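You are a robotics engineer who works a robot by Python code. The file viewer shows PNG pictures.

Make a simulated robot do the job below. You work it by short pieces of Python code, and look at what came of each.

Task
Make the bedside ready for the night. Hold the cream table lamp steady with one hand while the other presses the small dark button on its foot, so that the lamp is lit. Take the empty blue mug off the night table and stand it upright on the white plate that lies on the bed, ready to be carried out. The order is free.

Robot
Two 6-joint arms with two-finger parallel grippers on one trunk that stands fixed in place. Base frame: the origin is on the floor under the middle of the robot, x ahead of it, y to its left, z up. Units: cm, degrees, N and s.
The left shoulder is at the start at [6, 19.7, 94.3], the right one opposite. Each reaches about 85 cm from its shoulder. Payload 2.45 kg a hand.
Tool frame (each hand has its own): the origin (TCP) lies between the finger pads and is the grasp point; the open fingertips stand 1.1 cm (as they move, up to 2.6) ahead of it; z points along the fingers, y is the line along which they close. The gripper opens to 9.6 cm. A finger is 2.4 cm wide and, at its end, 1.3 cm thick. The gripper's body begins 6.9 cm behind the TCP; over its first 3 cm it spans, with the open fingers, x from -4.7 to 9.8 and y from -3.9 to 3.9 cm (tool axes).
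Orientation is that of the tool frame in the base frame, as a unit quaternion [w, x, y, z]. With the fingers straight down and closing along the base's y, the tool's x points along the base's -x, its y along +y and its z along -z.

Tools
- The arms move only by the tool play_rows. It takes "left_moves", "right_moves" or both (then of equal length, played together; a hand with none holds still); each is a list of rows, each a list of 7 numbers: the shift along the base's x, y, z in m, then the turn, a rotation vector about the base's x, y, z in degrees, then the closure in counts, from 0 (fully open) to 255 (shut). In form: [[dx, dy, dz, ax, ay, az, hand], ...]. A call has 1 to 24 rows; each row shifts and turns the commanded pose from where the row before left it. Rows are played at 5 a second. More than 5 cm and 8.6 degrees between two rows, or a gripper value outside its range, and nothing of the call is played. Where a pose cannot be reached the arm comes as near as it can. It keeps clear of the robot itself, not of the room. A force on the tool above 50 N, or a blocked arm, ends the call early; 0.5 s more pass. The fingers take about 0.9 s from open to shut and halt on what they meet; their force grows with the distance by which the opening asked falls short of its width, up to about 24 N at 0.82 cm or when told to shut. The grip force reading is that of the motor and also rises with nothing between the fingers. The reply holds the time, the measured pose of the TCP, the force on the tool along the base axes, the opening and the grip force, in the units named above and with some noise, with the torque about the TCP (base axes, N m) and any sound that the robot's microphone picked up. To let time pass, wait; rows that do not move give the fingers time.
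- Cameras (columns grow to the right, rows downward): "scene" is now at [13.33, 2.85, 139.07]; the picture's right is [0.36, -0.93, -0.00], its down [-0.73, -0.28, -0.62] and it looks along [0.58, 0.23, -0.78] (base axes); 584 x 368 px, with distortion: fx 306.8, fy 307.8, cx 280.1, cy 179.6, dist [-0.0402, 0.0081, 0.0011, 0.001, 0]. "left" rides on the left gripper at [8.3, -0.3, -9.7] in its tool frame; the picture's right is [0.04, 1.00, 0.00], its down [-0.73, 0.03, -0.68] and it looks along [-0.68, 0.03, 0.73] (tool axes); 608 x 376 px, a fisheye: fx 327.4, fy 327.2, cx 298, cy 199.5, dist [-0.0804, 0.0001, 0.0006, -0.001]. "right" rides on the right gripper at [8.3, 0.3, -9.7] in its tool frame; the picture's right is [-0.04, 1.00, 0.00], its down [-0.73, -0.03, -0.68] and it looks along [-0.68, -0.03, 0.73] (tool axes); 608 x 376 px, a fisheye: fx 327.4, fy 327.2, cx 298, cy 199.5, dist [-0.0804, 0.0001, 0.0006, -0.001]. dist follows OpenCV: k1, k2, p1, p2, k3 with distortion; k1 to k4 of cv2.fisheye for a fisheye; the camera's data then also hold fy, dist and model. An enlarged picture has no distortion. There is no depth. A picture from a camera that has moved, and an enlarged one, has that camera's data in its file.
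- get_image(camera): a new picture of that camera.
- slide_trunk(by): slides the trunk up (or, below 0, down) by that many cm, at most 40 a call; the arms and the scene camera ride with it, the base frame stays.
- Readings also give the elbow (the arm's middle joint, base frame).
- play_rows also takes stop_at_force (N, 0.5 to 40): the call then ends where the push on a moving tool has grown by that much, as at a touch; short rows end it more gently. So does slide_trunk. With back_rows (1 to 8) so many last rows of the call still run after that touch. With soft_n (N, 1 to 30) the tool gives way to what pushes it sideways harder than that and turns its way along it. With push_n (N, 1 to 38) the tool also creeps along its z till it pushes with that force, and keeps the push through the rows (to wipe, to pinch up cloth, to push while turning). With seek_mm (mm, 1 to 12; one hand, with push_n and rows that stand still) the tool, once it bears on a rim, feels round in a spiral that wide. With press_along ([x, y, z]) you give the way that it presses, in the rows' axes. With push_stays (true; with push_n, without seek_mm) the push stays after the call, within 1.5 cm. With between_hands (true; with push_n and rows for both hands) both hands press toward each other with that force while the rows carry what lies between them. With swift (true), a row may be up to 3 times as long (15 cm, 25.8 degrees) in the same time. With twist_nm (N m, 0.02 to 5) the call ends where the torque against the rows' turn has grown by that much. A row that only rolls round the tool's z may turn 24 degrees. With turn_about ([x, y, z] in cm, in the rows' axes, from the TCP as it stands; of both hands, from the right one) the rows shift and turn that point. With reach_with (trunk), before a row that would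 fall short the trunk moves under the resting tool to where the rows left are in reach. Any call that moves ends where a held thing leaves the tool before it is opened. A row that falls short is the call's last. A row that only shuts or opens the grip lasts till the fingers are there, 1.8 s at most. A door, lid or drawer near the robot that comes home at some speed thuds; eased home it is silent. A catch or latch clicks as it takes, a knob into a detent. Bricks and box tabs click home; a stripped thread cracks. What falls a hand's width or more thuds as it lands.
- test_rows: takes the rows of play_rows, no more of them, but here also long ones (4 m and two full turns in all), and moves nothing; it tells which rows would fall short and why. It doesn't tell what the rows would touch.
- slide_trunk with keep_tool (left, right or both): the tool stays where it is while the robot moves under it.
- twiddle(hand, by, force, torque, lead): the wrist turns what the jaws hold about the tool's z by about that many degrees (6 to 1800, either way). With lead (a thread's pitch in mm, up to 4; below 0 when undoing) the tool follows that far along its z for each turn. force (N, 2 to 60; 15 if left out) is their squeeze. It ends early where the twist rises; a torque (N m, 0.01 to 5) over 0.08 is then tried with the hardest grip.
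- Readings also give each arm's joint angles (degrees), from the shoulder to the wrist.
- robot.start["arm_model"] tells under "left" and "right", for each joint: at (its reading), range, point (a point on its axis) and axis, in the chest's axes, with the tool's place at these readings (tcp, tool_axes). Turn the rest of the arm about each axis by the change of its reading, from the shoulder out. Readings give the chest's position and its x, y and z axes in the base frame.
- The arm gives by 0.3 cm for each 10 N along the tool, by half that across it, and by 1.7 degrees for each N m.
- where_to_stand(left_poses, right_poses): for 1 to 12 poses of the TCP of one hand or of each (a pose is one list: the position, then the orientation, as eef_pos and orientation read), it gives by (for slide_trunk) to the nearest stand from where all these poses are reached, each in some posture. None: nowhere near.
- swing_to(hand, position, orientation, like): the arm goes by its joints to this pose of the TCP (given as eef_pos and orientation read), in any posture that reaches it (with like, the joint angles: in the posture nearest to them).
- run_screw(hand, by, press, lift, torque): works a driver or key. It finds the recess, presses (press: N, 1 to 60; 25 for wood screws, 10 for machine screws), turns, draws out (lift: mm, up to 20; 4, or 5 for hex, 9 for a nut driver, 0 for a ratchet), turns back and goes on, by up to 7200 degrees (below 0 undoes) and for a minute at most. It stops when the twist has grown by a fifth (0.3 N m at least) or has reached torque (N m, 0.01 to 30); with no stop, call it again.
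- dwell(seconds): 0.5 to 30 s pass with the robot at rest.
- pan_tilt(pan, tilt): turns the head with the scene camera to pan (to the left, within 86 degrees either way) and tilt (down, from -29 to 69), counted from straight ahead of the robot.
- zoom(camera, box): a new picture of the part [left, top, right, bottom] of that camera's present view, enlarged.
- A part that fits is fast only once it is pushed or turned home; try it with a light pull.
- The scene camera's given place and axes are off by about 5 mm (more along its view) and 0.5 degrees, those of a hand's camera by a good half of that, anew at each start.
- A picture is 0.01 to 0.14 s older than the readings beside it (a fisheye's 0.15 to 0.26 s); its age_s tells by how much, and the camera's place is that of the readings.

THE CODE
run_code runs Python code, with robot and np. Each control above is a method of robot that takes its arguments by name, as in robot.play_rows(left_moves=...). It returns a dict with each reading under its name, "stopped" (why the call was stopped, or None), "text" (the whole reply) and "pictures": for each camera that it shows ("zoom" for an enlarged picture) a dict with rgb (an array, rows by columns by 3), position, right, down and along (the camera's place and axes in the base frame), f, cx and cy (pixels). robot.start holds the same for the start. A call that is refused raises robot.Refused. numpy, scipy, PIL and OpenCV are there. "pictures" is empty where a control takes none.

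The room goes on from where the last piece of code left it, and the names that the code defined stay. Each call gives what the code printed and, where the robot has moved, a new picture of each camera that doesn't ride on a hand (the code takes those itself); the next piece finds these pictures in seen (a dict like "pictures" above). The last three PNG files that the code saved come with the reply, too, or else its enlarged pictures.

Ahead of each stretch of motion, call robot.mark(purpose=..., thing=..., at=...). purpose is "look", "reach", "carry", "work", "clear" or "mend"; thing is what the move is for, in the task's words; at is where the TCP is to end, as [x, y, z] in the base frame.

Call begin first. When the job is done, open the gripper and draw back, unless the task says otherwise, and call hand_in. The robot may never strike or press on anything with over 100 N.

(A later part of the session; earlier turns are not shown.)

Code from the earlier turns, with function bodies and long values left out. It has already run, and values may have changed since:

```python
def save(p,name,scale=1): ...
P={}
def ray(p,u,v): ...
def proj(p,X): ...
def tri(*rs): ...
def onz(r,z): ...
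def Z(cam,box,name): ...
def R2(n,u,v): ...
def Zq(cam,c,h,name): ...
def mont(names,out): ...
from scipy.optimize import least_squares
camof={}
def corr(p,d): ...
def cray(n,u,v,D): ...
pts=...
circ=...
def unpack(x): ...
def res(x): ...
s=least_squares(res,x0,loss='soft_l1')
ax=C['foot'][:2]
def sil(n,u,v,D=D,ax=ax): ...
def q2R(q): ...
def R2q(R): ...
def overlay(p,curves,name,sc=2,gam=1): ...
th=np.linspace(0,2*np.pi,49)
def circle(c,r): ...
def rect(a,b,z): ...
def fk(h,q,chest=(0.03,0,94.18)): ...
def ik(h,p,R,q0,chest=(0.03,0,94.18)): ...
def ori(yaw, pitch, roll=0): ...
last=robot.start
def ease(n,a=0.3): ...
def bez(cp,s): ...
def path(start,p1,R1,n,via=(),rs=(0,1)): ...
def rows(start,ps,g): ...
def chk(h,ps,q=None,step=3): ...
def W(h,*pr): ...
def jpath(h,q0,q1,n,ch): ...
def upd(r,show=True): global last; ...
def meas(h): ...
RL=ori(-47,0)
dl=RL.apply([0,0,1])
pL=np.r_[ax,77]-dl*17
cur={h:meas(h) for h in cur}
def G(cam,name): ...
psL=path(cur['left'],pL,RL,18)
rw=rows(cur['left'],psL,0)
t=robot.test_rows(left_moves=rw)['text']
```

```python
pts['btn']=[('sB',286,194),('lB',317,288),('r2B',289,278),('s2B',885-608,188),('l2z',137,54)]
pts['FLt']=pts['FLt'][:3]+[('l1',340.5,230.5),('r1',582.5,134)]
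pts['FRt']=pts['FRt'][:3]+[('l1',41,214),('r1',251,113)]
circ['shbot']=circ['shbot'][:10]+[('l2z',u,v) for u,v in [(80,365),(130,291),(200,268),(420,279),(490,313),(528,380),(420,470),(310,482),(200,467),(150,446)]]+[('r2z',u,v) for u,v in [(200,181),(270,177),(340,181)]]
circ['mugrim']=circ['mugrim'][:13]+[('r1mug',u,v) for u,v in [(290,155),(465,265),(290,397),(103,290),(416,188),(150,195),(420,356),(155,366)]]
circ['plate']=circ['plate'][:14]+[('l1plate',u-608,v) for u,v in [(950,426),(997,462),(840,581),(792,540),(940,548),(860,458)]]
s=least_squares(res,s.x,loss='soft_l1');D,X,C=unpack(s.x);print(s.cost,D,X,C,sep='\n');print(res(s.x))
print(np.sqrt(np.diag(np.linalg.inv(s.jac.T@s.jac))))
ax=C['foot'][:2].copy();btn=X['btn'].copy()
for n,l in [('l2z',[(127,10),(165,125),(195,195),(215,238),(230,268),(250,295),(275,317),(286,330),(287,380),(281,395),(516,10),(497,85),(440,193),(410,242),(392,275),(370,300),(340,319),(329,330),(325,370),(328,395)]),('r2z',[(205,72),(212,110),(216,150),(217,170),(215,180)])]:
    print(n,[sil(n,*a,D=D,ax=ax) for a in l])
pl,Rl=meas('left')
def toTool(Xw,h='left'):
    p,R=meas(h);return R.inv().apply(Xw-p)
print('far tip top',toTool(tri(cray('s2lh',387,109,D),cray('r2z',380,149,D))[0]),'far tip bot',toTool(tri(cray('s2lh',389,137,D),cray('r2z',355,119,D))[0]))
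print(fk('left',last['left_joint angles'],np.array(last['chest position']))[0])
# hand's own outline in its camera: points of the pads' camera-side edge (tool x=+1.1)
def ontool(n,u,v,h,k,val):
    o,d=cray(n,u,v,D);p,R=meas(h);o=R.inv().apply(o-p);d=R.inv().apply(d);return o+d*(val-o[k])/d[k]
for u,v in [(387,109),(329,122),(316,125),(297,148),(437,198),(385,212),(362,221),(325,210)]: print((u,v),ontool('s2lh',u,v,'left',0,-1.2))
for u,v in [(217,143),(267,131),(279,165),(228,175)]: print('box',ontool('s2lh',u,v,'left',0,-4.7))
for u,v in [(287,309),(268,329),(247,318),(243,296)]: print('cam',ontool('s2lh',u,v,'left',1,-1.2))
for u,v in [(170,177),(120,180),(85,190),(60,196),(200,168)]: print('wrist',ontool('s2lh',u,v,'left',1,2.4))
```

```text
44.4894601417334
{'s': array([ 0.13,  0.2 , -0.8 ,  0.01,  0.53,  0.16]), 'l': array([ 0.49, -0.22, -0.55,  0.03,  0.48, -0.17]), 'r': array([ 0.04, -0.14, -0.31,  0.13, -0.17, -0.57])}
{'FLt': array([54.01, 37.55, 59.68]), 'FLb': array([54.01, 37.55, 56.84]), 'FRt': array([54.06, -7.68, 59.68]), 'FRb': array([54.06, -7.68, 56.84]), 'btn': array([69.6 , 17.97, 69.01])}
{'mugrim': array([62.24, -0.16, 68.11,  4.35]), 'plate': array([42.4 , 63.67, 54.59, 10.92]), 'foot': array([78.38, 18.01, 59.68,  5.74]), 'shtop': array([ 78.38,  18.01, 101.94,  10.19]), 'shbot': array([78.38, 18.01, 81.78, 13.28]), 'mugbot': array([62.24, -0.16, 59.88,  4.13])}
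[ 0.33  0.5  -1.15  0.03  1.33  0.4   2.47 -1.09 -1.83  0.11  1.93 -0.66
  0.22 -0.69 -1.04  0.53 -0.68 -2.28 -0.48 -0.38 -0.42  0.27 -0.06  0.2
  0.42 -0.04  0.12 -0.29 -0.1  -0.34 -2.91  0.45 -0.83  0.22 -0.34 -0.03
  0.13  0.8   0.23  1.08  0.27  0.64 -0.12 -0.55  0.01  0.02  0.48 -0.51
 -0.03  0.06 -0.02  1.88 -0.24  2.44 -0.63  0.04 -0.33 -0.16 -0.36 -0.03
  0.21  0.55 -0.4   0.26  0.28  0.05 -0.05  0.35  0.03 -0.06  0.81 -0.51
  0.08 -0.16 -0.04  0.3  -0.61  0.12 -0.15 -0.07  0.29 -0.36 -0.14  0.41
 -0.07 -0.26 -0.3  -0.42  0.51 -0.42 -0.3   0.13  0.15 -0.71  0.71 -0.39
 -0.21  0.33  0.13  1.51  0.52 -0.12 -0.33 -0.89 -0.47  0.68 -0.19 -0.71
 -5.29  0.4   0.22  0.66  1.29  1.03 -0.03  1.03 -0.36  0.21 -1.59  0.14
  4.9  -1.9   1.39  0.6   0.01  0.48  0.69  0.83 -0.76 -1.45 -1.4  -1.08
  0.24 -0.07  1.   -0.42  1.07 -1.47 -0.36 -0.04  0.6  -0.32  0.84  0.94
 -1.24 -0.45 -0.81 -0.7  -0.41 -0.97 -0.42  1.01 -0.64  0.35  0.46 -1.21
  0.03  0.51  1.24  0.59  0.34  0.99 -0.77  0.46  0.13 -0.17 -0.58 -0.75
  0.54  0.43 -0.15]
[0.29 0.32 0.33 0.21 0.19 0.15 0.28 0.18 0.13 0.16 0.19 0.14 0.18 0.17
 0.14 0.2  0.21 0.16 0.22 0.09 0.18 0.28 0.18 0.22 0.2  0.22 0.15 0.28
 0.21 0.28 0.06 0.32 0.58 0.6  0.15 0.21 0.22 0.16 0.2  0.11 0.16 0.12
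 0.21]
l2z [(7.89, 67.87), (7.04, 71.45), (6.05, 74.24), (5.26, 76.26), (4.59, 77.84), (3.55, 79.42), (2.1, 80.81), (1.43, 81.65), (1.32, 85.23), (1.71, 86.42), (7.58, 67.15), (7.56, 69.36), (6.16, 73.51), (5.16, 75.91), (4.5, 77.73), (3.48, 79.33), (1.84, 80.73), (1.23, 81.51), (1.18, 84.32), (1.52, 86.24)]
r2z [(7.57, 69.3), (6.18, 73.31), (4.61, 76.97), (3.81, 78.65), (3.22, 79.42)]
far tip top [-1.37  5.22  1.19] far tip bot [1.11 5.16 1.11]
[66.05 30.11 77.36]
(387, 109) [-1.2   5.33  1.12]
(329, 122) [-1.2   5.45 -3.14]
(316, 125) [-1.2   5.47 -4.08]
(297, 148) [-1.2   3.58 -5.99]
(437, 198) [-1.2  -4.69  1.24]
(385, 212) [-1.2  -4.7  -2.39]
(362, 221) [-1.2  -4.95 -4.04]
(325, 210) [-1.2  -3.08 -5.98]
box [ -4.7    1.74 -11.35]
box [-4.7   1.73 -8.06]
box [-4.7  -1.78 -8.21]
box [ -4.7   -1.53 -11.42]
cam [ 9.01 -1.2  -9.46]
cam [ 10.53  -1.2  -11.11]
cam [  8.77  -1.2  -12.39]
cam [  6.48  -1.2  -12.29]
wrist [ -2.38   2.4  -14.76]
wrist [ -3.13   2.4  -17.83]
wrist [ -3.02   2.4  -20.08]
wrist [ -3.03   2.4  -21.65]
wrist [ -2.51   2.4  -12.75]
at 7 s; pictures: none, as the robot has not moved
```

```python
grp={}
for n in P:
    grp[n]=camof[n]+'0' if n in camof else None
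for n in ['l1','l1plate']: grp[n]='l1'
for n in ['r1','r1mug']: grp[n]='r1'
for n in ['l2','l2z']: grp[n]='l2'
for n in ['r2z','r2B']: grp[n]='r2'
for n in ['s2B','s2lh']: grp[n]='s0'
GS={'l0':.13,'r0':.13,'l1':.3,'r1':.3,'l2':.15,'r2':.13}
cray0=cray
def cray(n,u,v,D):
    o,d=cray0(n,u,v,D);g=D.get('g',{}).get(grp.get(n))
    return (o,d) if g is None else (o+g,d)
unpack0=unpack
def unpack(x):
    D,X,C=unpack0(x);D['g']={k:x[43+3*i:46+3*i] for i,k in enumerate(GS)};return D,X,C
known=[]
pl2=np.array([66.05,30.05,77.15])
for n,u,v,t in [('s2lh',387,109,[-1.2,4.8,1.1]),('s2lh',389,137,[1.2,4.8,1.1]),('r2z',380,149,[-1.2,4.8,1.1]),('r2z',355,119,[1.2,4.8,1.1]),('s2lh',437,198,[-1.2,-4.8,1.1])]:
    known.append((n,u,v,pl2+Rl.apply(t),'l2'))
def res2(x):
    D,X,C=unpack(x)
    r=list(res(x))+[a/GS[k] for k in GS for a in D['g'][k]]
    for n,u,v,Xw,g in known:
        o,d=cray(n,u,v,D);r+=list(np.cross(Xw+D['g'][g]-o,d)/.2)
    return np.array(r)
circ['plate']=[c for i,c in enumerate(circ['plate']) if i not in (6,18)]
s2=least_squares(res2,np.r_[s.x,np.zeros(3*len(GS))],loss='soft_l1');D,X,C=unpack(s2.x);print(s2.cost,D,X,C,sep='\n');print(res2(s2.x))
print(np.sqrt(np.diag(np.linalg.inv(s2.jac.T@s2.jac))))
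ax=C['foot'][:2].copy();btn=X['btn'].copy()
prof=[sil('l2z',*a,D=D,ax=ax) for a in [(127,10),(165,125),(195,195),(215,238),(230,268),(250,295),(275,317),(286,330),(516,10),(497,85),(440,193),(410,242),(392,275),(370,300),(340,319),(329,330)]];print(prof)
for u,v in [(121,393),(140,455),(474,406),(450,465)]: print('own tip',ontool('l2z',u,v,'left',2,1.1))
```

```text
26.74991536983806
{'s': array([ 0.25,  0.23, -0.16, -0.  ,  0.52,  0.24]), 'l': array([ 0.26, -0.11, -0.27,  0.07,  0.33, -0.17]), 'r': array([ 0.08, -0.15, -0.15,  0.11, -0.06, -0.51]), 'g': {'l0': array([0.05, 0.1 , 0.03]), 'r0': array([-0.01, -0.01, -0.13]), 'l1': array([-0.08, -0.06,  0.23]), 'r1': array([-0.07,  0.1 ,  0.29]), 'l2': array([ 0.04, -0.13, -0.06]), 'r2': array([-0.03,  0.02,  0.04])}}
{'FLt': array([53.92, 37.19, 60.06]), 'FLb': array([53.92, 37.19, 57.24]), 'FRt': array([53.95, -7.49, 60.06]), 'FRb': array([53.95, -7.49, 57.24]), 'btn': array([69.37, 17.85, 69.18])}
{'mugrim': array([61.71, -0.1 , 68.75,  4.24]), 'plate': array([42.9 , 63.79, 54.01, 11.02]), 'foot': array([78.01, 17.83, 60.06,  5.7 ]), 'shtop': array([ 78.01,  17.83, 101.83,  10.07]), 'shbot': array([78.01, 17.83, 81.8 , 13.11]), 'mugbot': array([61.71, -0.1 , 60.26,  3.84])}
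[ 0.62  0.57 -0.22 -0.    1.3   0.59  1.3  -0.57 -0.91  0.28  1.31 -0.7
  0.39 -0.73 -0.49  0.45 -0.25 -2.02 -0.17 -0.55 -0.33  0.49 -0.08  0.38
 -0.49  0.05 -0.13 -1.1   0.42 -1.11 -0.28  0.02 -0.11  0.62 -0.56  0.07
  0.34  0.63  0.35  0.37  0.27  0.4  -0.28 -0.25 -0.11  0.15  0.36 -0.28
  0.01  0.18 -0.02  0.41 -0.12  0.63 -0.16 -0.5   0.01 -0.31 -0.12 -0.14
  0.18  0.35 -0.23  0.33  0.27  0.08 -0.04  0.07 -0.02 -0.04  0.44 -0.29
  0.08 -0.02  0.12  0.   -0.05 -0.01 -0.27 -0.13  0.41 -0.23 -0.54  0.02
  0.09 -0.45 -0.01 -0.47  0.02 -0.11 -0.43  0.3   0.16 -0.74  0.53  0.01
  0.13 -0.02  0.23  1.14  1.06 -0.23 -0.37 -1.13 -0.34  0.94 -0.31 -0.43
  0.46  0.07  0.45  0.34  0.38 -0.14  0.56  0.04  1.39 -0.55  0.03 -2.19
  1.51  0.67 -0.04  0.29  0.41  0.59 -0.72 -1.18 -0.94 -0.56  0.26 -0.08
  0.98 -0.43  1.01 -1.42 -0.28 -0.11  0.44 -0.74  0.33  0.57 -1.36 -0.05
 -0.27 -0.51  0.07 -0.37 -0.59  1.11 -0.4   0.25  0.31 -1.19  0.07  0.46
  1.08  0.4   0.17  0.65 -1.03  0.14  0.02 -0.22 -0.27 -0.28  0.2   0.21
  0.19  0.41  0.76  0.24 -0.04 -0.06 -1.04 -0.27 -0.2   0.78 -0.24  0.33
  0.97  0.26 -0.84 -0.39 -0.27  0.18  0.31  0.17  0.09  0.24  0.07  0.48
  0.35  0.76 -0.8  -0.55  0.5  -0.43 -0.01 -0.77  0.58 -0.5 ]
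[0.29 0.31 0.37 0.2  0.19 0.17 0.2  0.15 0.18 0.16 0.2  0.15 0.18 0.19
 0.19 0.21 0.18 0.17 0.26 0.08 0.16 0.23 0.18 0.21 0.18 0.18 0.19 0.3
 0.19 0.35 0.06 0.3  0.53 0.6  0.14 0.23 0.2  0.17 0.18 0.11 0.17 0.13
 0.2  0.12 0.14 0.12 0.11 0.1  0.13 0.14 0.16 0.17 0.13 0.12 0.16 0.14
 0.16 0.13 0.12 0.11 0.12]
[(7.74, 68.07), (6.9, 71.6), (5.94, 74.35), (5.16, 76.34), (4.5, 77.9), (3.48, 79.46), (2.05, 80.83), (1.39, 81.66), (7.52, 67.38), (7.5, 69.56), (6.11, 73.65), (5.11, 76.01), (4.47, 77.81), (3.46, 79.38), (1.84, 80.76), (1.23, 81.52)]
own tip [ 1.04 -4.83  1.1 ]
own tip [-1.19 -4.77  1.1 ]
own tip [1.05 4.9  1.1 ]
own tip [-1.18  4.78  1.1 ]
at 7 s; pictures: none, as the robot has not moved
```

```python
RL=ori(-47,-11);dl=RL.apply([0,0,1]);hl=np.array([np.cos(np.radians(-47)),np.sin(np.radians(-47)),0])
gL=np.r_[ax,78.5]-1.4*hl
RR=ori(26,16);aim=np.array([-.4,-.5,2.6])
tR=btn-RR.apply(aim);preR=tR-np.array([4.5,0.8,0])
ch=np.array(last['chest position'])
q0,_=ik('right',*cur['right'],last['right_joint angles'],ch)
q1,e=ik('right',preR,RR,[-30,61,0,103,11,-48,-23],ch);print(q0,q1,e)
psR=jpath('right',q0,q1,18,ch)
for p,R in psR: print(p.round(1),'tip',(p+R.apply([0,0,2.6])).round(1),'cam',(p+R.apply([10.6,0,-10.8])).round(1),'rknuck',(p+R.apply([1.2,-6.5,-3.5])).round(1))
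psL=path(cur['left'],gL-6*dl,RL,18)
print(robot.test_rows(left_moves=rows(cur['left'],psL+[(gL,RL)]*3,0),right_moves=rows(cur['right'],psR+[(preR,RR),(tR,RR),(tR+[1,0,0],RR)],255))['text'])
chk('left',psL+[(gL,RL)],step=6)
```

```text
[-26.4   38.07   0.    91.6  -20.43  61.28  38.05] [-30.73  68.04   0.    96.82  13.52 -51.39 -23.5 ] 5.985477678826366e-12
[48.8 -2.3 77.4] tip [48.8 -2.3 74.8] cam [38.1 -2.6 88.1] rknuck [47.6 -8.9 80.8]
[49.3 -1.  76.7] tip [49.4 -0.9 74.1] cam [38.4 -2.  87.2] rknuck [48.3 -7.8 79.8]
[50.1  1.  75.7] tip [50.3  1.3 73.2] cam [38.9 -1.2 85.7] rknuck [49.3 -6.  78.4]
[51.1  3.4 74.6] tip [51.4  3.9 72.1] cam [39.5  0.  83.7] rknuck [50.5 -3.7 76.7]
[52.2  6.1 73.6] tip [52.6  6.8 71.1] cam [40.2  1.4 81.6] rknuck [51.8 -1.2 75.1]
[53.3  8.6 72.7] tip [53.9  9.5 70.3] cam [41.   2.9 79.3] rknuck [53.2  1.2 73.6]
[54.4 10.8 71.9] tip [55.2 11.9 69.7] cam [41.8  4.3 77.2] rknuck [54.5  3.4 72.4]
[55.6 12.8 71.3] tip [56.5 14.  69.2] cam [42.7  5.7 75.1] rknuck [55.8  5.3 71.4]
[56.7 14.5 70.9] tip [57.7 15.8 68.9] cam [43.6  7.  73.1] rknuck [57.   7.  70.7]
[57.7 15.8 70.5] tip [59.  17.2 68.7] cam [44.6  8.2 71.2] rknuck [58.1  8.3 70.1]
[58.8 16.7 70.2] tip [60.2 18.1 68.6] cam [45.6  9.2 69.4] rknuck [59.2  9.3 69.7]
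[59.7 17.3 70. ] tip [61.3 18.7 68.5] cam [46.6 10.  67.7] rknuck [60.1  9.9 69.4]
[60.6 17.6 69.8] tip [62.4 19.  68.6] cam [47.7 10.6 66.2] rknuck [60.9 10.1 69.2]
[61.3 17.5 69.7] tip [63.2 18.8 68.6] cam [48.6 10.9 64.8] rknuck [61.4 10.  69.1]
[61.8 17.2 69.6] tip [63.9 18.4 68.7] cam [49.4 10.9 63.7] rknuck [61.7  9.7 69.2]
[62.1 16.8 69.5] tip [64.3 18.  68.7] cam [49.9 10.7 62.9] rknuck [61.8  9.3 69.2]
[62.3 16.5 69.5] tip [64.5 17.6 68.8] cam [50.2 10.6 62.5] rknuck [61.8  9.  69.3]
[62.3 16.4 69.5] tip [64.5 17.5 68.8] cam [50.3 10.5 62.3] rknuck [61.8  8.9 69.3]
every row is in reach
0 [66.5 29.9 77. ] [  31.   53.    0.   77.   87.   70. -141.] 0.0 elb [31. 40. 96.] wr [51. 46. 77.] cam [60.7 36.  67.2]
6 [68.8 27.5 77.1] [  28.   57.    0.   73.   92.   71. -142.] 0.0 elb [32. 38. 94.] wr [54. 44. 76.] cam [63.5 33.2 66.8]
12 [71.6 24.6 77.3] [  25.   62.    0.   66.   97.   72. -142.] 0.0 elb [34. 36. 92.] wr [57. 41. 74.] cam [66.9 29.6 66.3]
18 [77.1 18.9 78.5] [  17.   71.    0.   51.  100.   67. -136.] 0.0 elb [37. 32. 88.] wr [62. 35. 74.] cam [72.7 23.5 67.3]
at 7 s; pictures: scene
```

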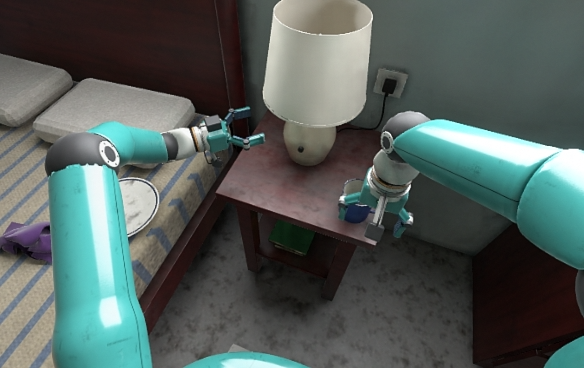

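```python
RR=ori(26,18);tR=btn-RR.apply(aim);preR=tR-np.array([4.5,0.6,0])
q1,e=ik('right',preR,RR,q1,ch);psR=jpath('right',q0,q1,18,ch)
gr=np.minimum(255,np.arange(1,19)*43)
lw,rw=rows(cur['left'],psL,0),rows(cur['right'],psR,gr)
t=robot.test_rows(left_moves=lw,right_moves=rw)['text'];print(t)
assert t.startswith('every')
robot.mark(purpose='reach',thing='cream table lamp and the small dark button on its foot',at=[float(a) for a in preR])
upd(robot.play_rows(left_moves=lw,right_moves=rw));cur['left']=psL[-1];cur['right']=psR[-1]
print(cur['left'][0],cur['right'][0])
save(G('left','l3'),'l3.png',2);save(G('right','r3'),'r3.png',2)
```

```text
every row is in reach
clock: 11.1
left_eef_pos: [73.03, 23.06, 77.27]
left_orientation: [0.706, 0.255, 0.586, -0.307]
left_ft_force: [0.0, 0.3, 0.6]
left_ft_torque: [0.02, 0.0, 0.01]
left_width: 9.61
left_grasp_force: 0.1
left_joint angles: [22.9, 64.6, 0.0, 63.4, 98.8, 72.3, -142.3]
left_elbow: [35.2, 35.17, 90.46]
right_eef_pos: [62.31, 16.55, 69.7]
right_orientation: [0.574, -0.181, 0.788, 0.134]
right_ft_force: [0.2, 0.4, -0.2]
right_ft_torque: [-0.01, -0.01, -0.01]
right_width: 0.0
right_grasp_force: 18.6
right_joint angles: [-31.5, 66.7, 0.0, 97.1, 15.5, -48.8, -24.5]
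right_elbow: [33.24, -7.45, 99.45]
left joints allow a turn about the tool's z of: [30.0, -310.0]
right joints allow a turn about the tool's z of: [190.0, -140.0]
trunk travel left (down, up): [-31.8, 27.2]
chest position: [0.02, 0.02, 84.19]
chest axes: [[1.0, 0.0, -0.0007], [0.0, 1.0, -0.0001], [0.0007, 0.0001, 1.0]]
head pan, tilt: [21.4, 51.4]
[73.04 23.16 77.36] [62.31 16.56 69.6 ]
at 11 s; pictures: scene, l3.png, r3.png
```

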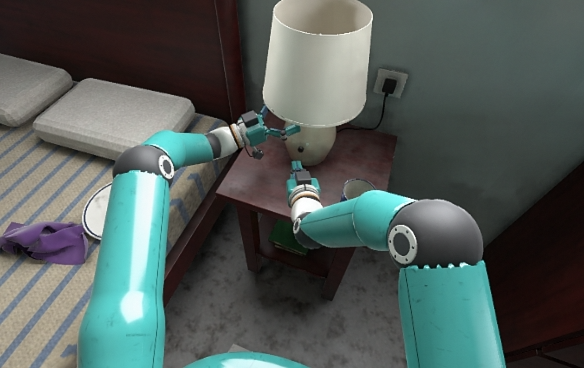

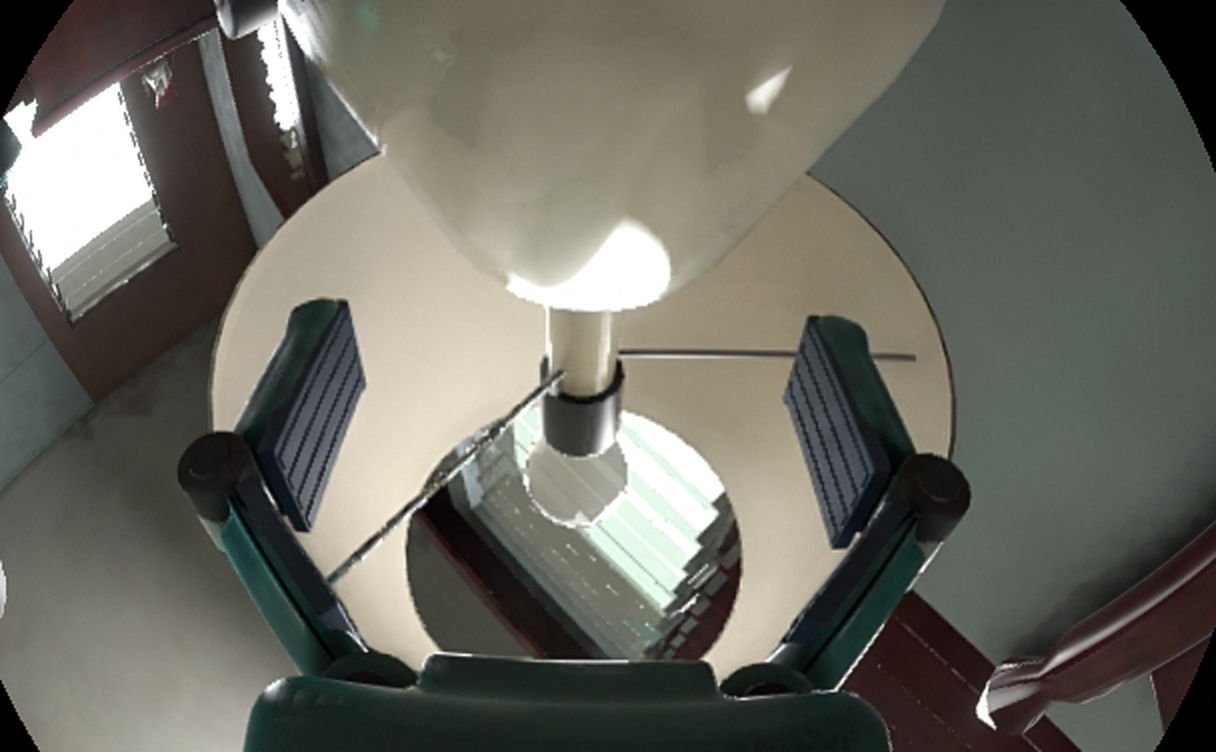

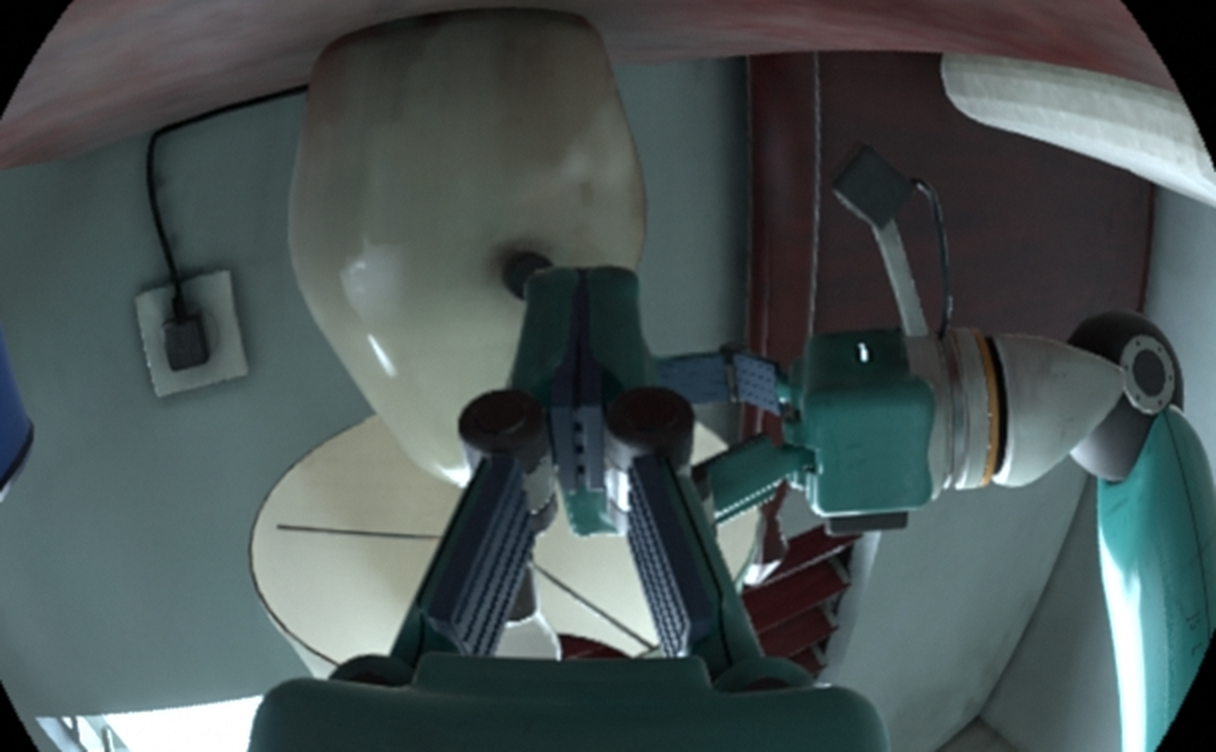

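```python
profz=[60.1,63,66,68.5,69.5,71.6,74,76.2,77.85,79.4,80.8,81.6,86];profr=[5.7,6.7,7.35,7.6,7.5,6.9,6.0,5.13,4.48,3.47,1.95,1.3,1.25]
cu=[(circle([*ax,z],r),(255,0,0)) for z,r in zip(profz,profr)]+[(circle(C['shbot'][:3],C['shbot'][3]),(0,255,0)),(circle(C['shtop'][:3],C['shtop'][3]),(0,255,0)),(np.stack([btn[0]+0*th,btn[1]+.8*np.cos(th),btn[2]+.8*np.sin(th)],1),(255,255,0))]
Zq('left',(290,140),190,'l3z');camof['l3z']='l'
P['r3z']=robot.zoom(camera='right',box=[120,0,500,330])['pictures']['zoom'];camof['r3z']='r'
overlay(corr(P['l3'],D['l']),cu,'a.png')
T=lambda x: cur['left'][1].apply(x)+cur['left'][0]
overlay(corr(P['r3z'],D['r']),cu+[(T([[9.2,0,-8.9]]),(255,0,255)),(T([[-4.7,-1.75,-8.1],[-4.7,-1.75,-11.4]]),(255,0,255))],'b.png',gam=.8)
Zq('right',(278,145),35,'r3B');camof['r3B']='r';Zq('left',(122,20),35,'l3B');camof['l3B']='l';mont(['r3B','l3B'],'c.png')
for n,h in [('l3','left'),('l3z','left'),('l3B','left'),('r3','right'),('r3z','right'),('r3B','right')]:
    print(n,P[n]['position'],cur[h][0]+cur[h][1].apply([8.3,-.3 if h=='left' else .3,-9.7]))
```

```text
[(608, 608, 3), (608, 608, 3)]
l3 [67.15 28.78 67.44] [67.4  28.76 67.36]
l3z [67.15 28.78 67.44] [67.4  28.76 67.36]
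l3B [67.15 28.78 67.44] [67.4  28.76 67.36]
r3 [51.21 11.65 64.8 ] [51.58 11.66 64.71]
r3z [51.21 11.65 64.8 ] [51.58 11.66 64.71]
r3B [51.21 11.65 64.8 ] [51.58 11.66 64.71]
at 11 s; pictures: a.png, b.png, c.png
```

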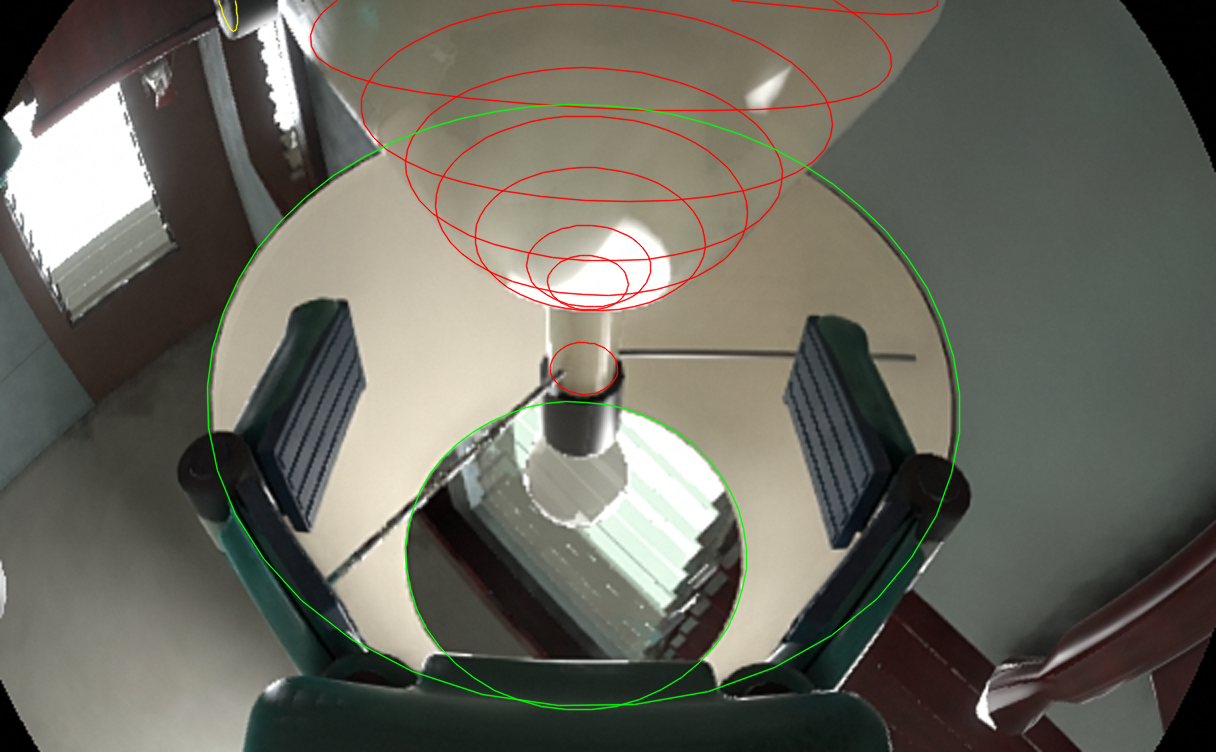

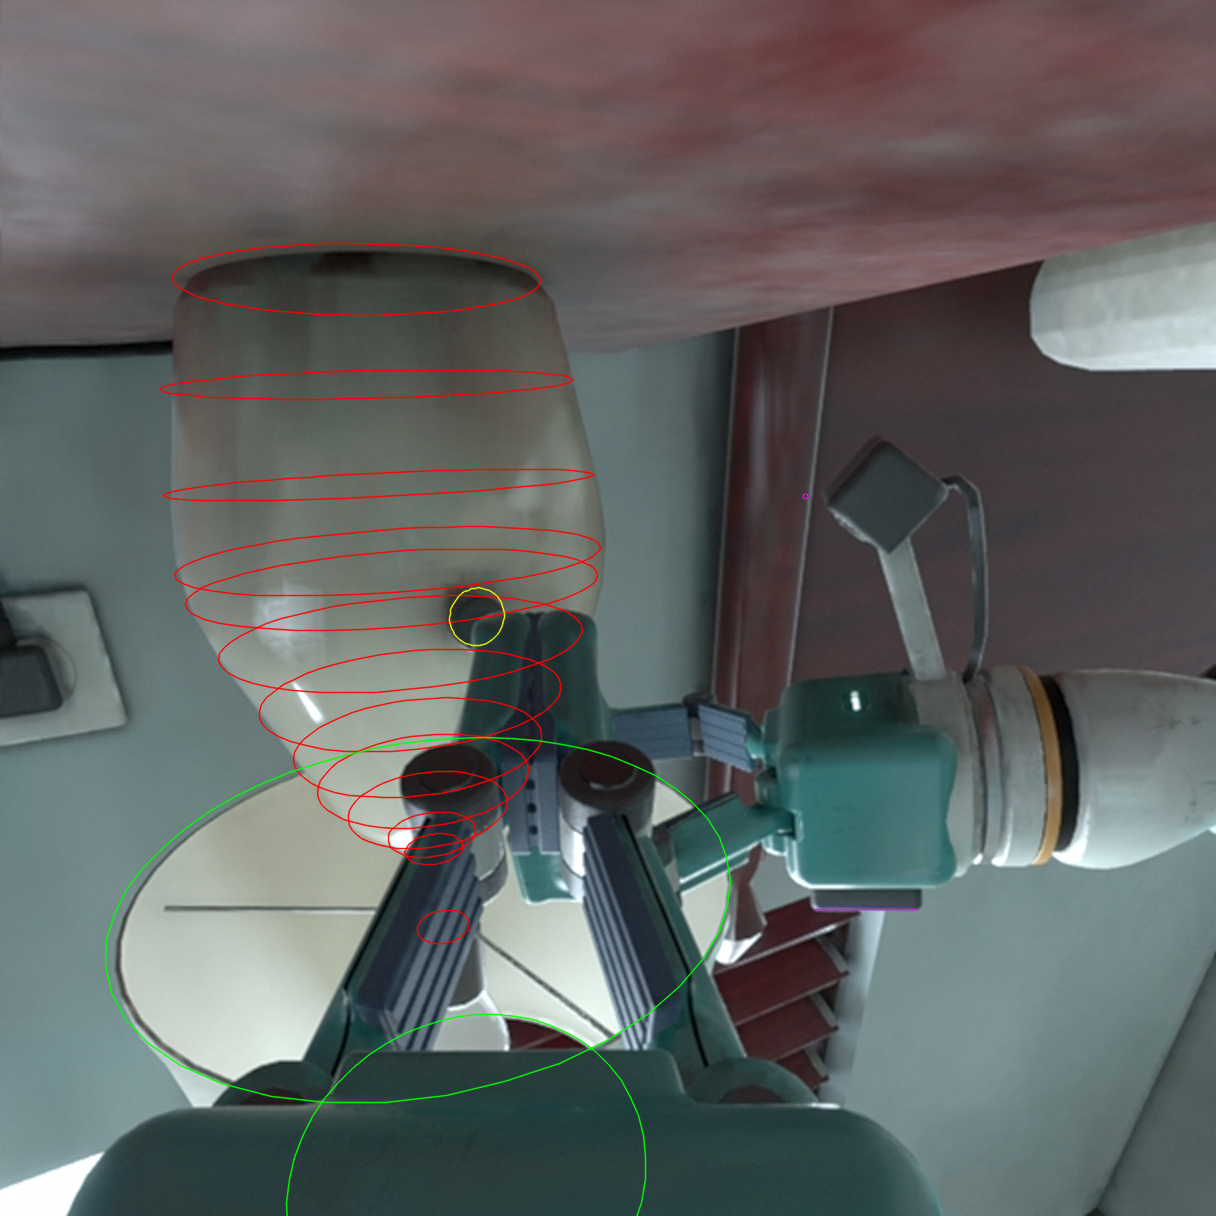

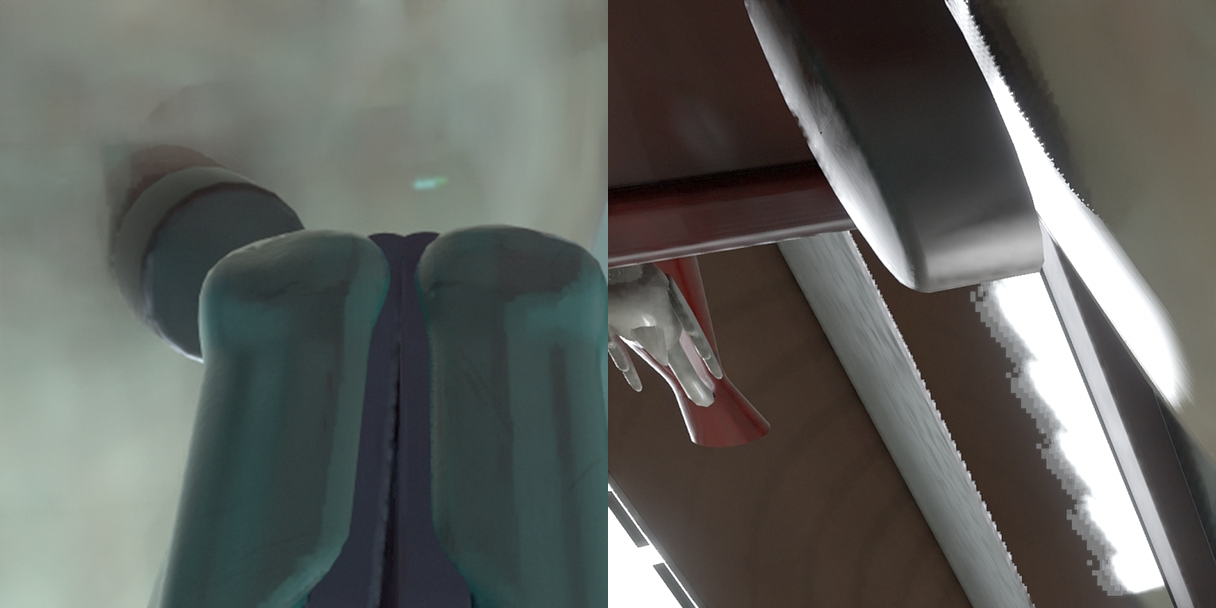

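```python
gL=np.r_[ax,78.5]-1.25*hl+RL.apply([0,.13,0])
robot.mark(purpose='reach',thing='cream table lamp',at=[float(a) for a in gL])
ps=path(cur['left'],gL,RL,14)
r=upd(robot.play_rows(left_moves=rows(cur['left'],ps,0),stop_at_force=3))
print(r['stopped'],gL)
cur['left']=ps[-1] if not r['stopped'] else meas('left')
save(G('left','l4'),'l4.png',2);save(G('right','r4'),'r4.png',2)
```

```text
clock: 14.5
left_eef_pos: [76.95, 18.81, 78.58]
left_orientation: [0.705, 0.256, 0.585, -0.308]
left_ft_force: [-0.5, -0.2, 0.3]
left_ft_torque: [-0.04, 0.0, 0.03]
left_width: 9.61
left_grasp_force: 0.1
left_joint angles: [17.3, 70.0, 0.0, 51.7, 99.9, 66.7, -136.4]
left_elbow: [37.14, 31.7, 88.77]
right_eef_pos: [62.31, 16.55, 69.69]
right_orientation: [0.574, -0.181, 0.788, 0.134]
right_ft_force: [0.2, -0.9, 0.0]
right_ft_torque: [-0.04, -0.01, 0.06]
right_width: 0.0
right_grasp_force: 18.1
right_joint angles: [-31.5, 66.7, 0.0, 97.1, 15.5, -48.8, -24.5]
right_elbow: [33.24, -7.45, 99.45]
left joints allow a turn about the tool's z of: [30.0, -310.0]
trunk travel left (down, up): [-31.8, 27.2]
chest position: [0.03, 0.01, 84.19]
chest axes: [[1.0, 0.0, -0.0009], [0.0, 1.0, 0.0], [0.0009, 0.0, 1.0]]
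head pan, tilt: [21.4, 51.4]
None [77.25 18.83 78.5 ]
at 15 s; pictures: scene, l4.png, r4.png
```

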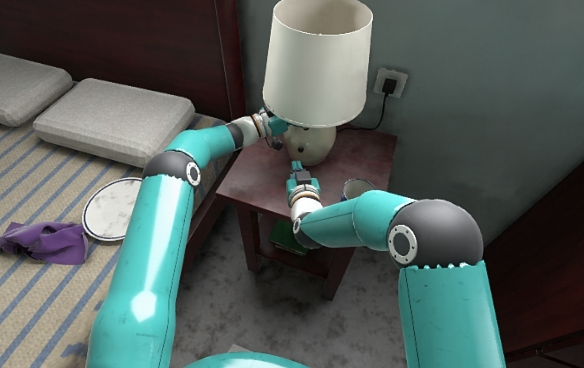

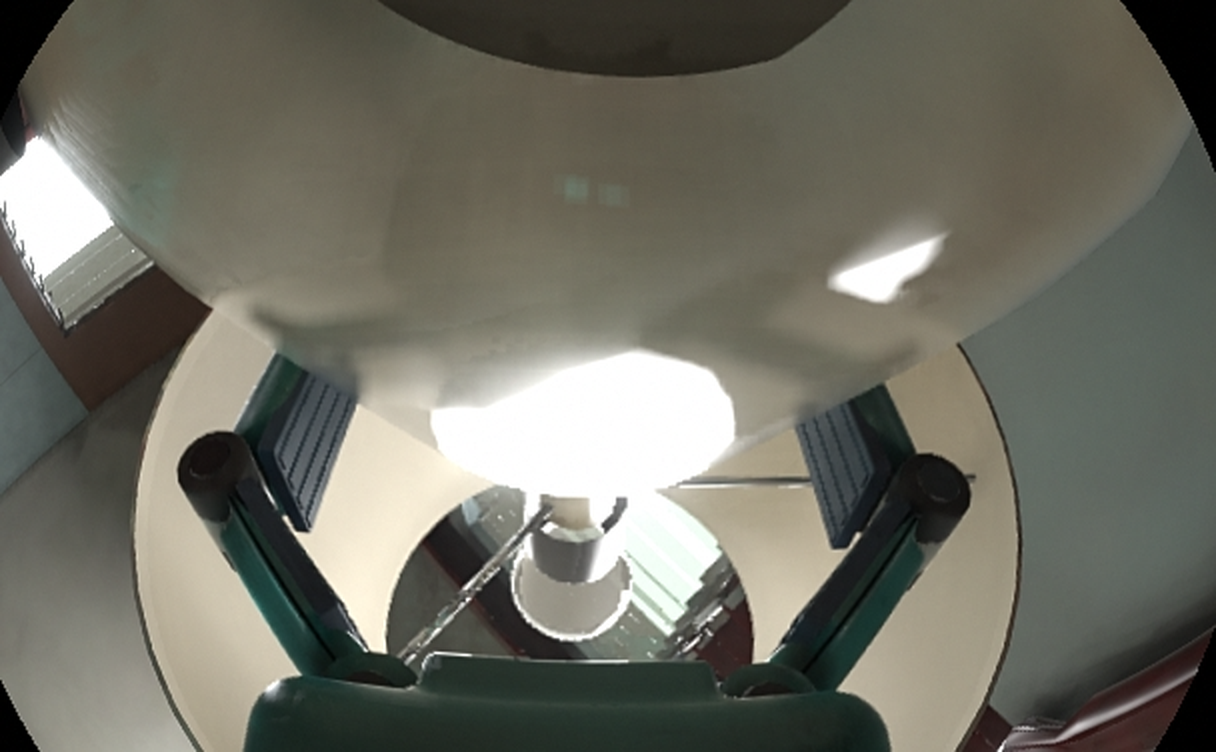

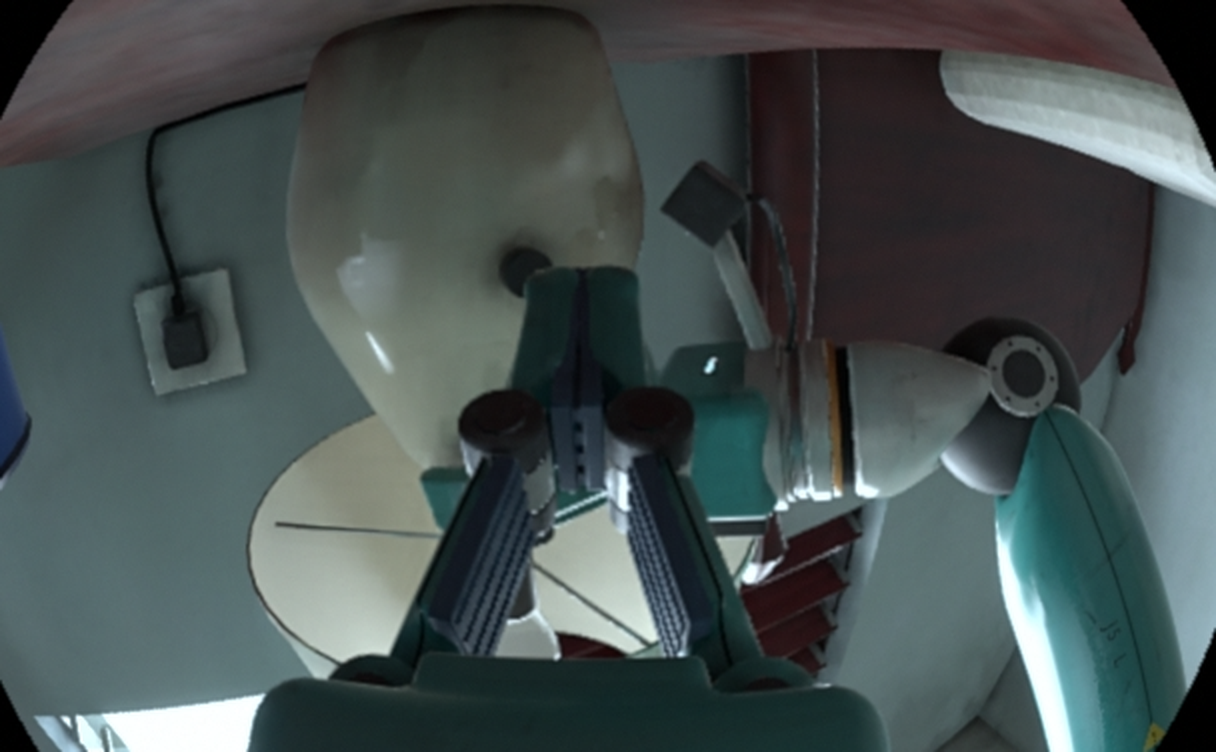

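```python
robot.mark(purpose='work',thing='cream table lamp (hold it steady)',at=[float(a) for a in gL])
r=upd(robot.play_rows(left_moves=[[0]*6+[g] for g in (20,40,55,55)]))
save(G('left','l5'),'l5.png',2);save(G('right','r5'),'r5.png',2)
Zq('right',(278,145),35,'r5B');camof['r5B']='r'
T=lambda x: cur['right'][1].apply(x)+cur['right'][0]
overlay(corr(P['r5B'],D['r']),[cu[-1],(T(rect(1.2,1.3,2.6)),(255,0,255))],'c.png',sc=1,gam=.7)
print(P['r5B']['position'])
```

```text
clock: 15.9
left_eef_pos: [77.06, 19.04, 78.53]
left_orientation: [0.707, 0.252, 0.585, -0.308]
left_ft_force: [-0.8, 4.5, 0.0]
left_mean force: [0.08, 2.35, -0.18]
left_ft_torque: [0.02, -0.01, -0.05]
left_width: 8.79
left_grasp_force: 23.4
left_joint angles: [17.4, 69.9, 0.0, 52.0, 100.5, 66.9, -136.7]
left_elbow: [37.27, 31.64, 88.48]
right_eef_pos: [62.3, 16.56, 69.69]
right_orientation: [0.574, -0.181, 0.788, 0.134]
right_ft_force: [-0.5, 0.3, 0.0]
right_mean force: [-0.03, -0.01, -0.03]
right_ft_torque: [0.01, -0.07, 0.0]
right_width: 0.0
right_grasp_force: 18.4
right_joint angles: [-31.5, 66.7, 0.0, 97.1, 15.5, -48.8, -24.5]
right_elbow: [33.24, -7.45, 99.45]
left joints allow a turn about the tool's z of: [30.0, -310.0]
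trunk travel left (down, up): [-31.8, 27.2]
chest position: [0.03, 0.04, 84.19]
chest axes: [[1.0, 0.0, -0.0008], [0.0, 1.0, -0.0004], [0.0008, 0.0004, 1.0]]
head pan, tilt: [21.4, 51.4]
[51.2  11.66 64.79]
at 16 s; pictures: scene, l5.png, r5.png, c.png
```

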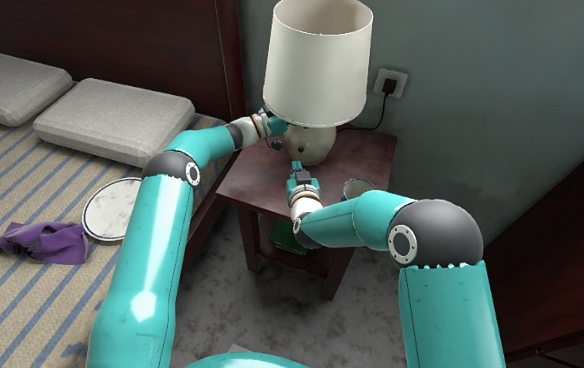

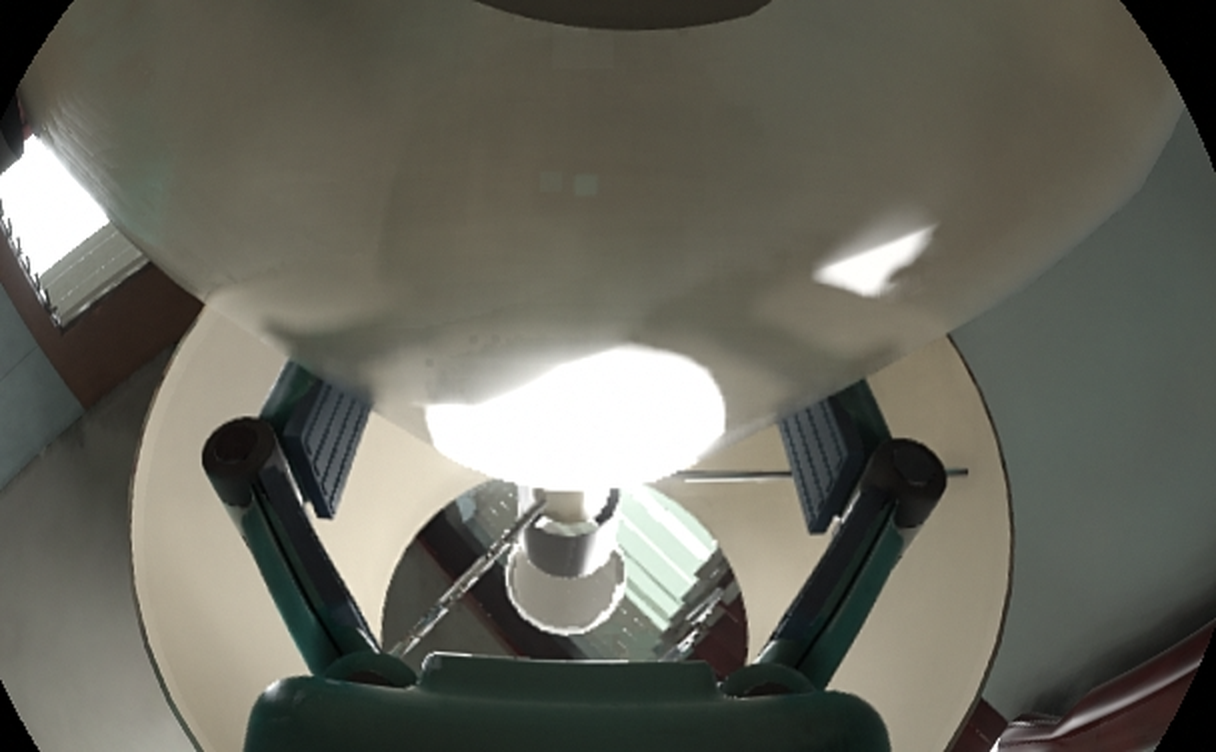

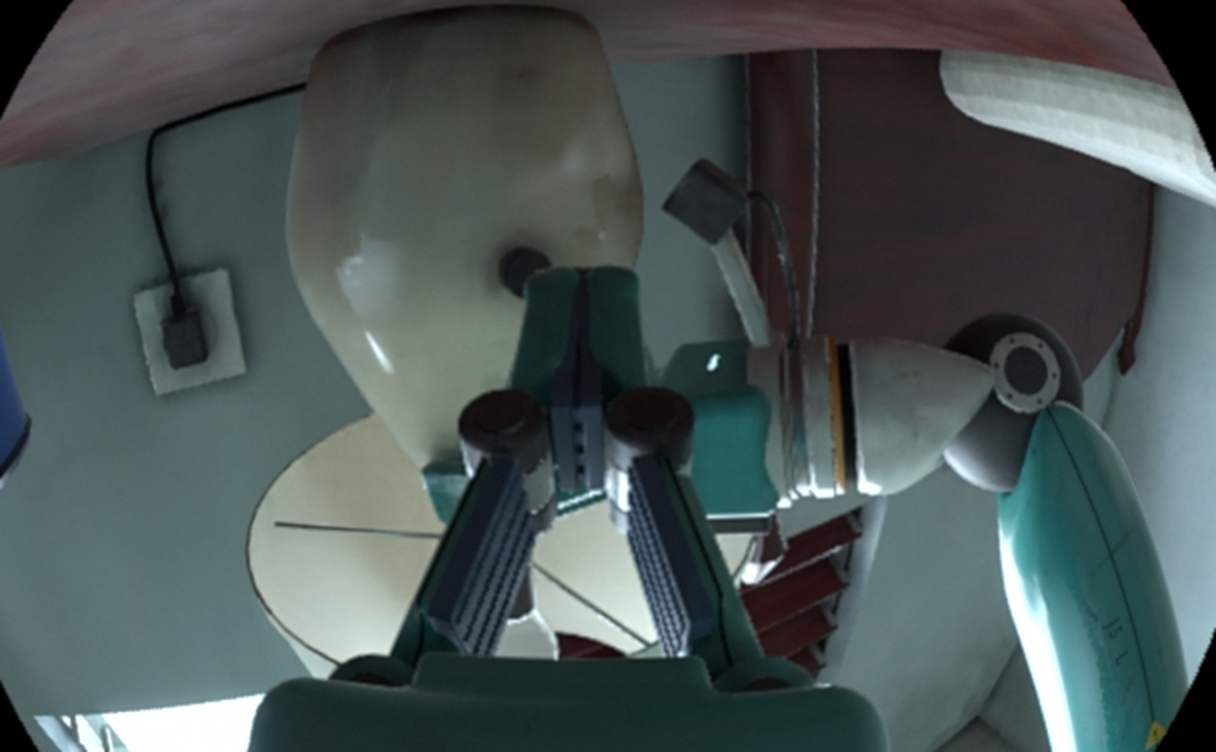

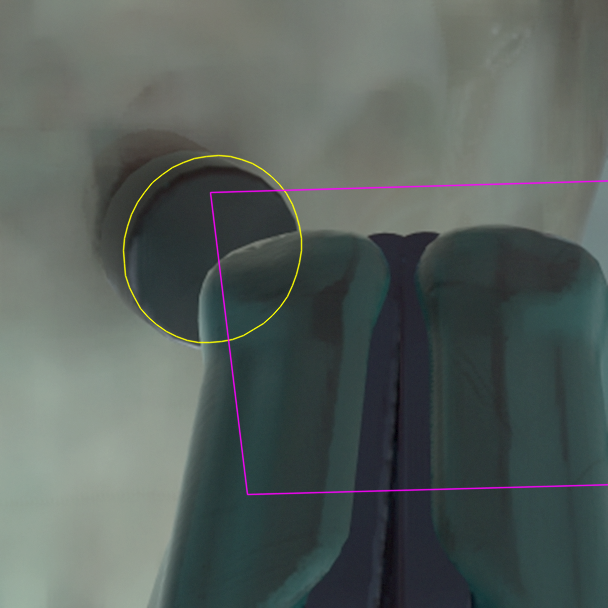

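```python
robot.mark(purpose='work',thing='small dark button on the foot of the lamp',at=[float(a) for a in tR+[.6,0,0]])
p0=cur['right'][0]
xs=[-4.2,-3.7,-3.2,-2.7,-2.2,-1.7,-1.25,-.9,-.6,-.35,-.15,.05,.25,.45,.6,.75,.9,1.05,1.2,1.35,1.5]
ps=[(tR+np.array([x,np.interp(x,[-4.5,-1.2],[-.6,0]),0]),RR) for x in xs]
r=upd(robot.play_rows(right_moves=rows(cur['right'],ps,255),stop_at_force=10))
print(r['stopped'],tR)
cur['right']=ps[-1] if not r['stopped'] else (meas('right')[0],RR)
save(G('left','l6'),'l6.png',2);save(G('right','r6'),'r6.png',2);Z('scene',[270,125,335,175],'s6')
```

```text
clock: 20.0
left_eef_pos: [77.1, 19.05, 78.53]
left_orientation: [0.707, 0.252, 0.584, -0.309]
left_ft_force: [-1.5, 0.6, 0.9]
left_ft_torque: [-0.04, -0.09, 0.44]
left_width: 8.79
left_grasp_force: 23.3
left_joint angles: [17.5, 70.3, 0.0, 51.2, 100.1, 67.0, -136.1]
left_elbow: [37.48, 32.01, 88.25]
right_eef_pos: [67.1, 16.98, 69.7]
right_orientation: [0.574, -0.183, 0.787, 0.135]
right_ft_force: [-4.1, 0.3, 1.7]
right_ft_torque: [0.02, -0.06, 0.05]
right_width: 0.0
right_grasp_force: 18.6
right_joint angles: [-28.8, 70.6, 0.0, 84.5, 14.0, -40.0, -26.3]
right_elbow: [34.81, -7.68, 96.95]
right joints allow a turn about the tool's z of: [200.0, -140.0]
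trunk travel left (down, up): [-31.8, 27.2]
chest position: [-0.0, 0.02, 84.19]
chest axes: [[1.0, 0.0, -0.0004], [0.0, 1.0, -0.0001], [0.0004, 0.0001, 1.0]]
head pan, tilt: [21.4, 51.4]
heard: click
stopped in row 18 (right hand): the force on the tool changed by as much as was asked; the commanded pose now lies on the row's line, as far along as the tool got
stopped in row 18 (right hand): the force on the tool changed by as much as was asked; the commanded pose now lies on the row's line, as far along as the tool got [66.81 17.16 69.6 ]
s6 (372, 584, 3) {'position': array([ 13.31,   2.86, 129.08]), 'right': array([ 0.36, -0.93, -0.  ]), 'down': array([-0.73, -0.29, -0.62]), 'along': array([ 0.58,  0.23, -0.78]), 'f': 2283.3, 'cx': 124.6, 'cy': 406.5, 'age_s': 0.082}
at 20 s; pictures: scene, l6.png, r6.png, s6.png
```

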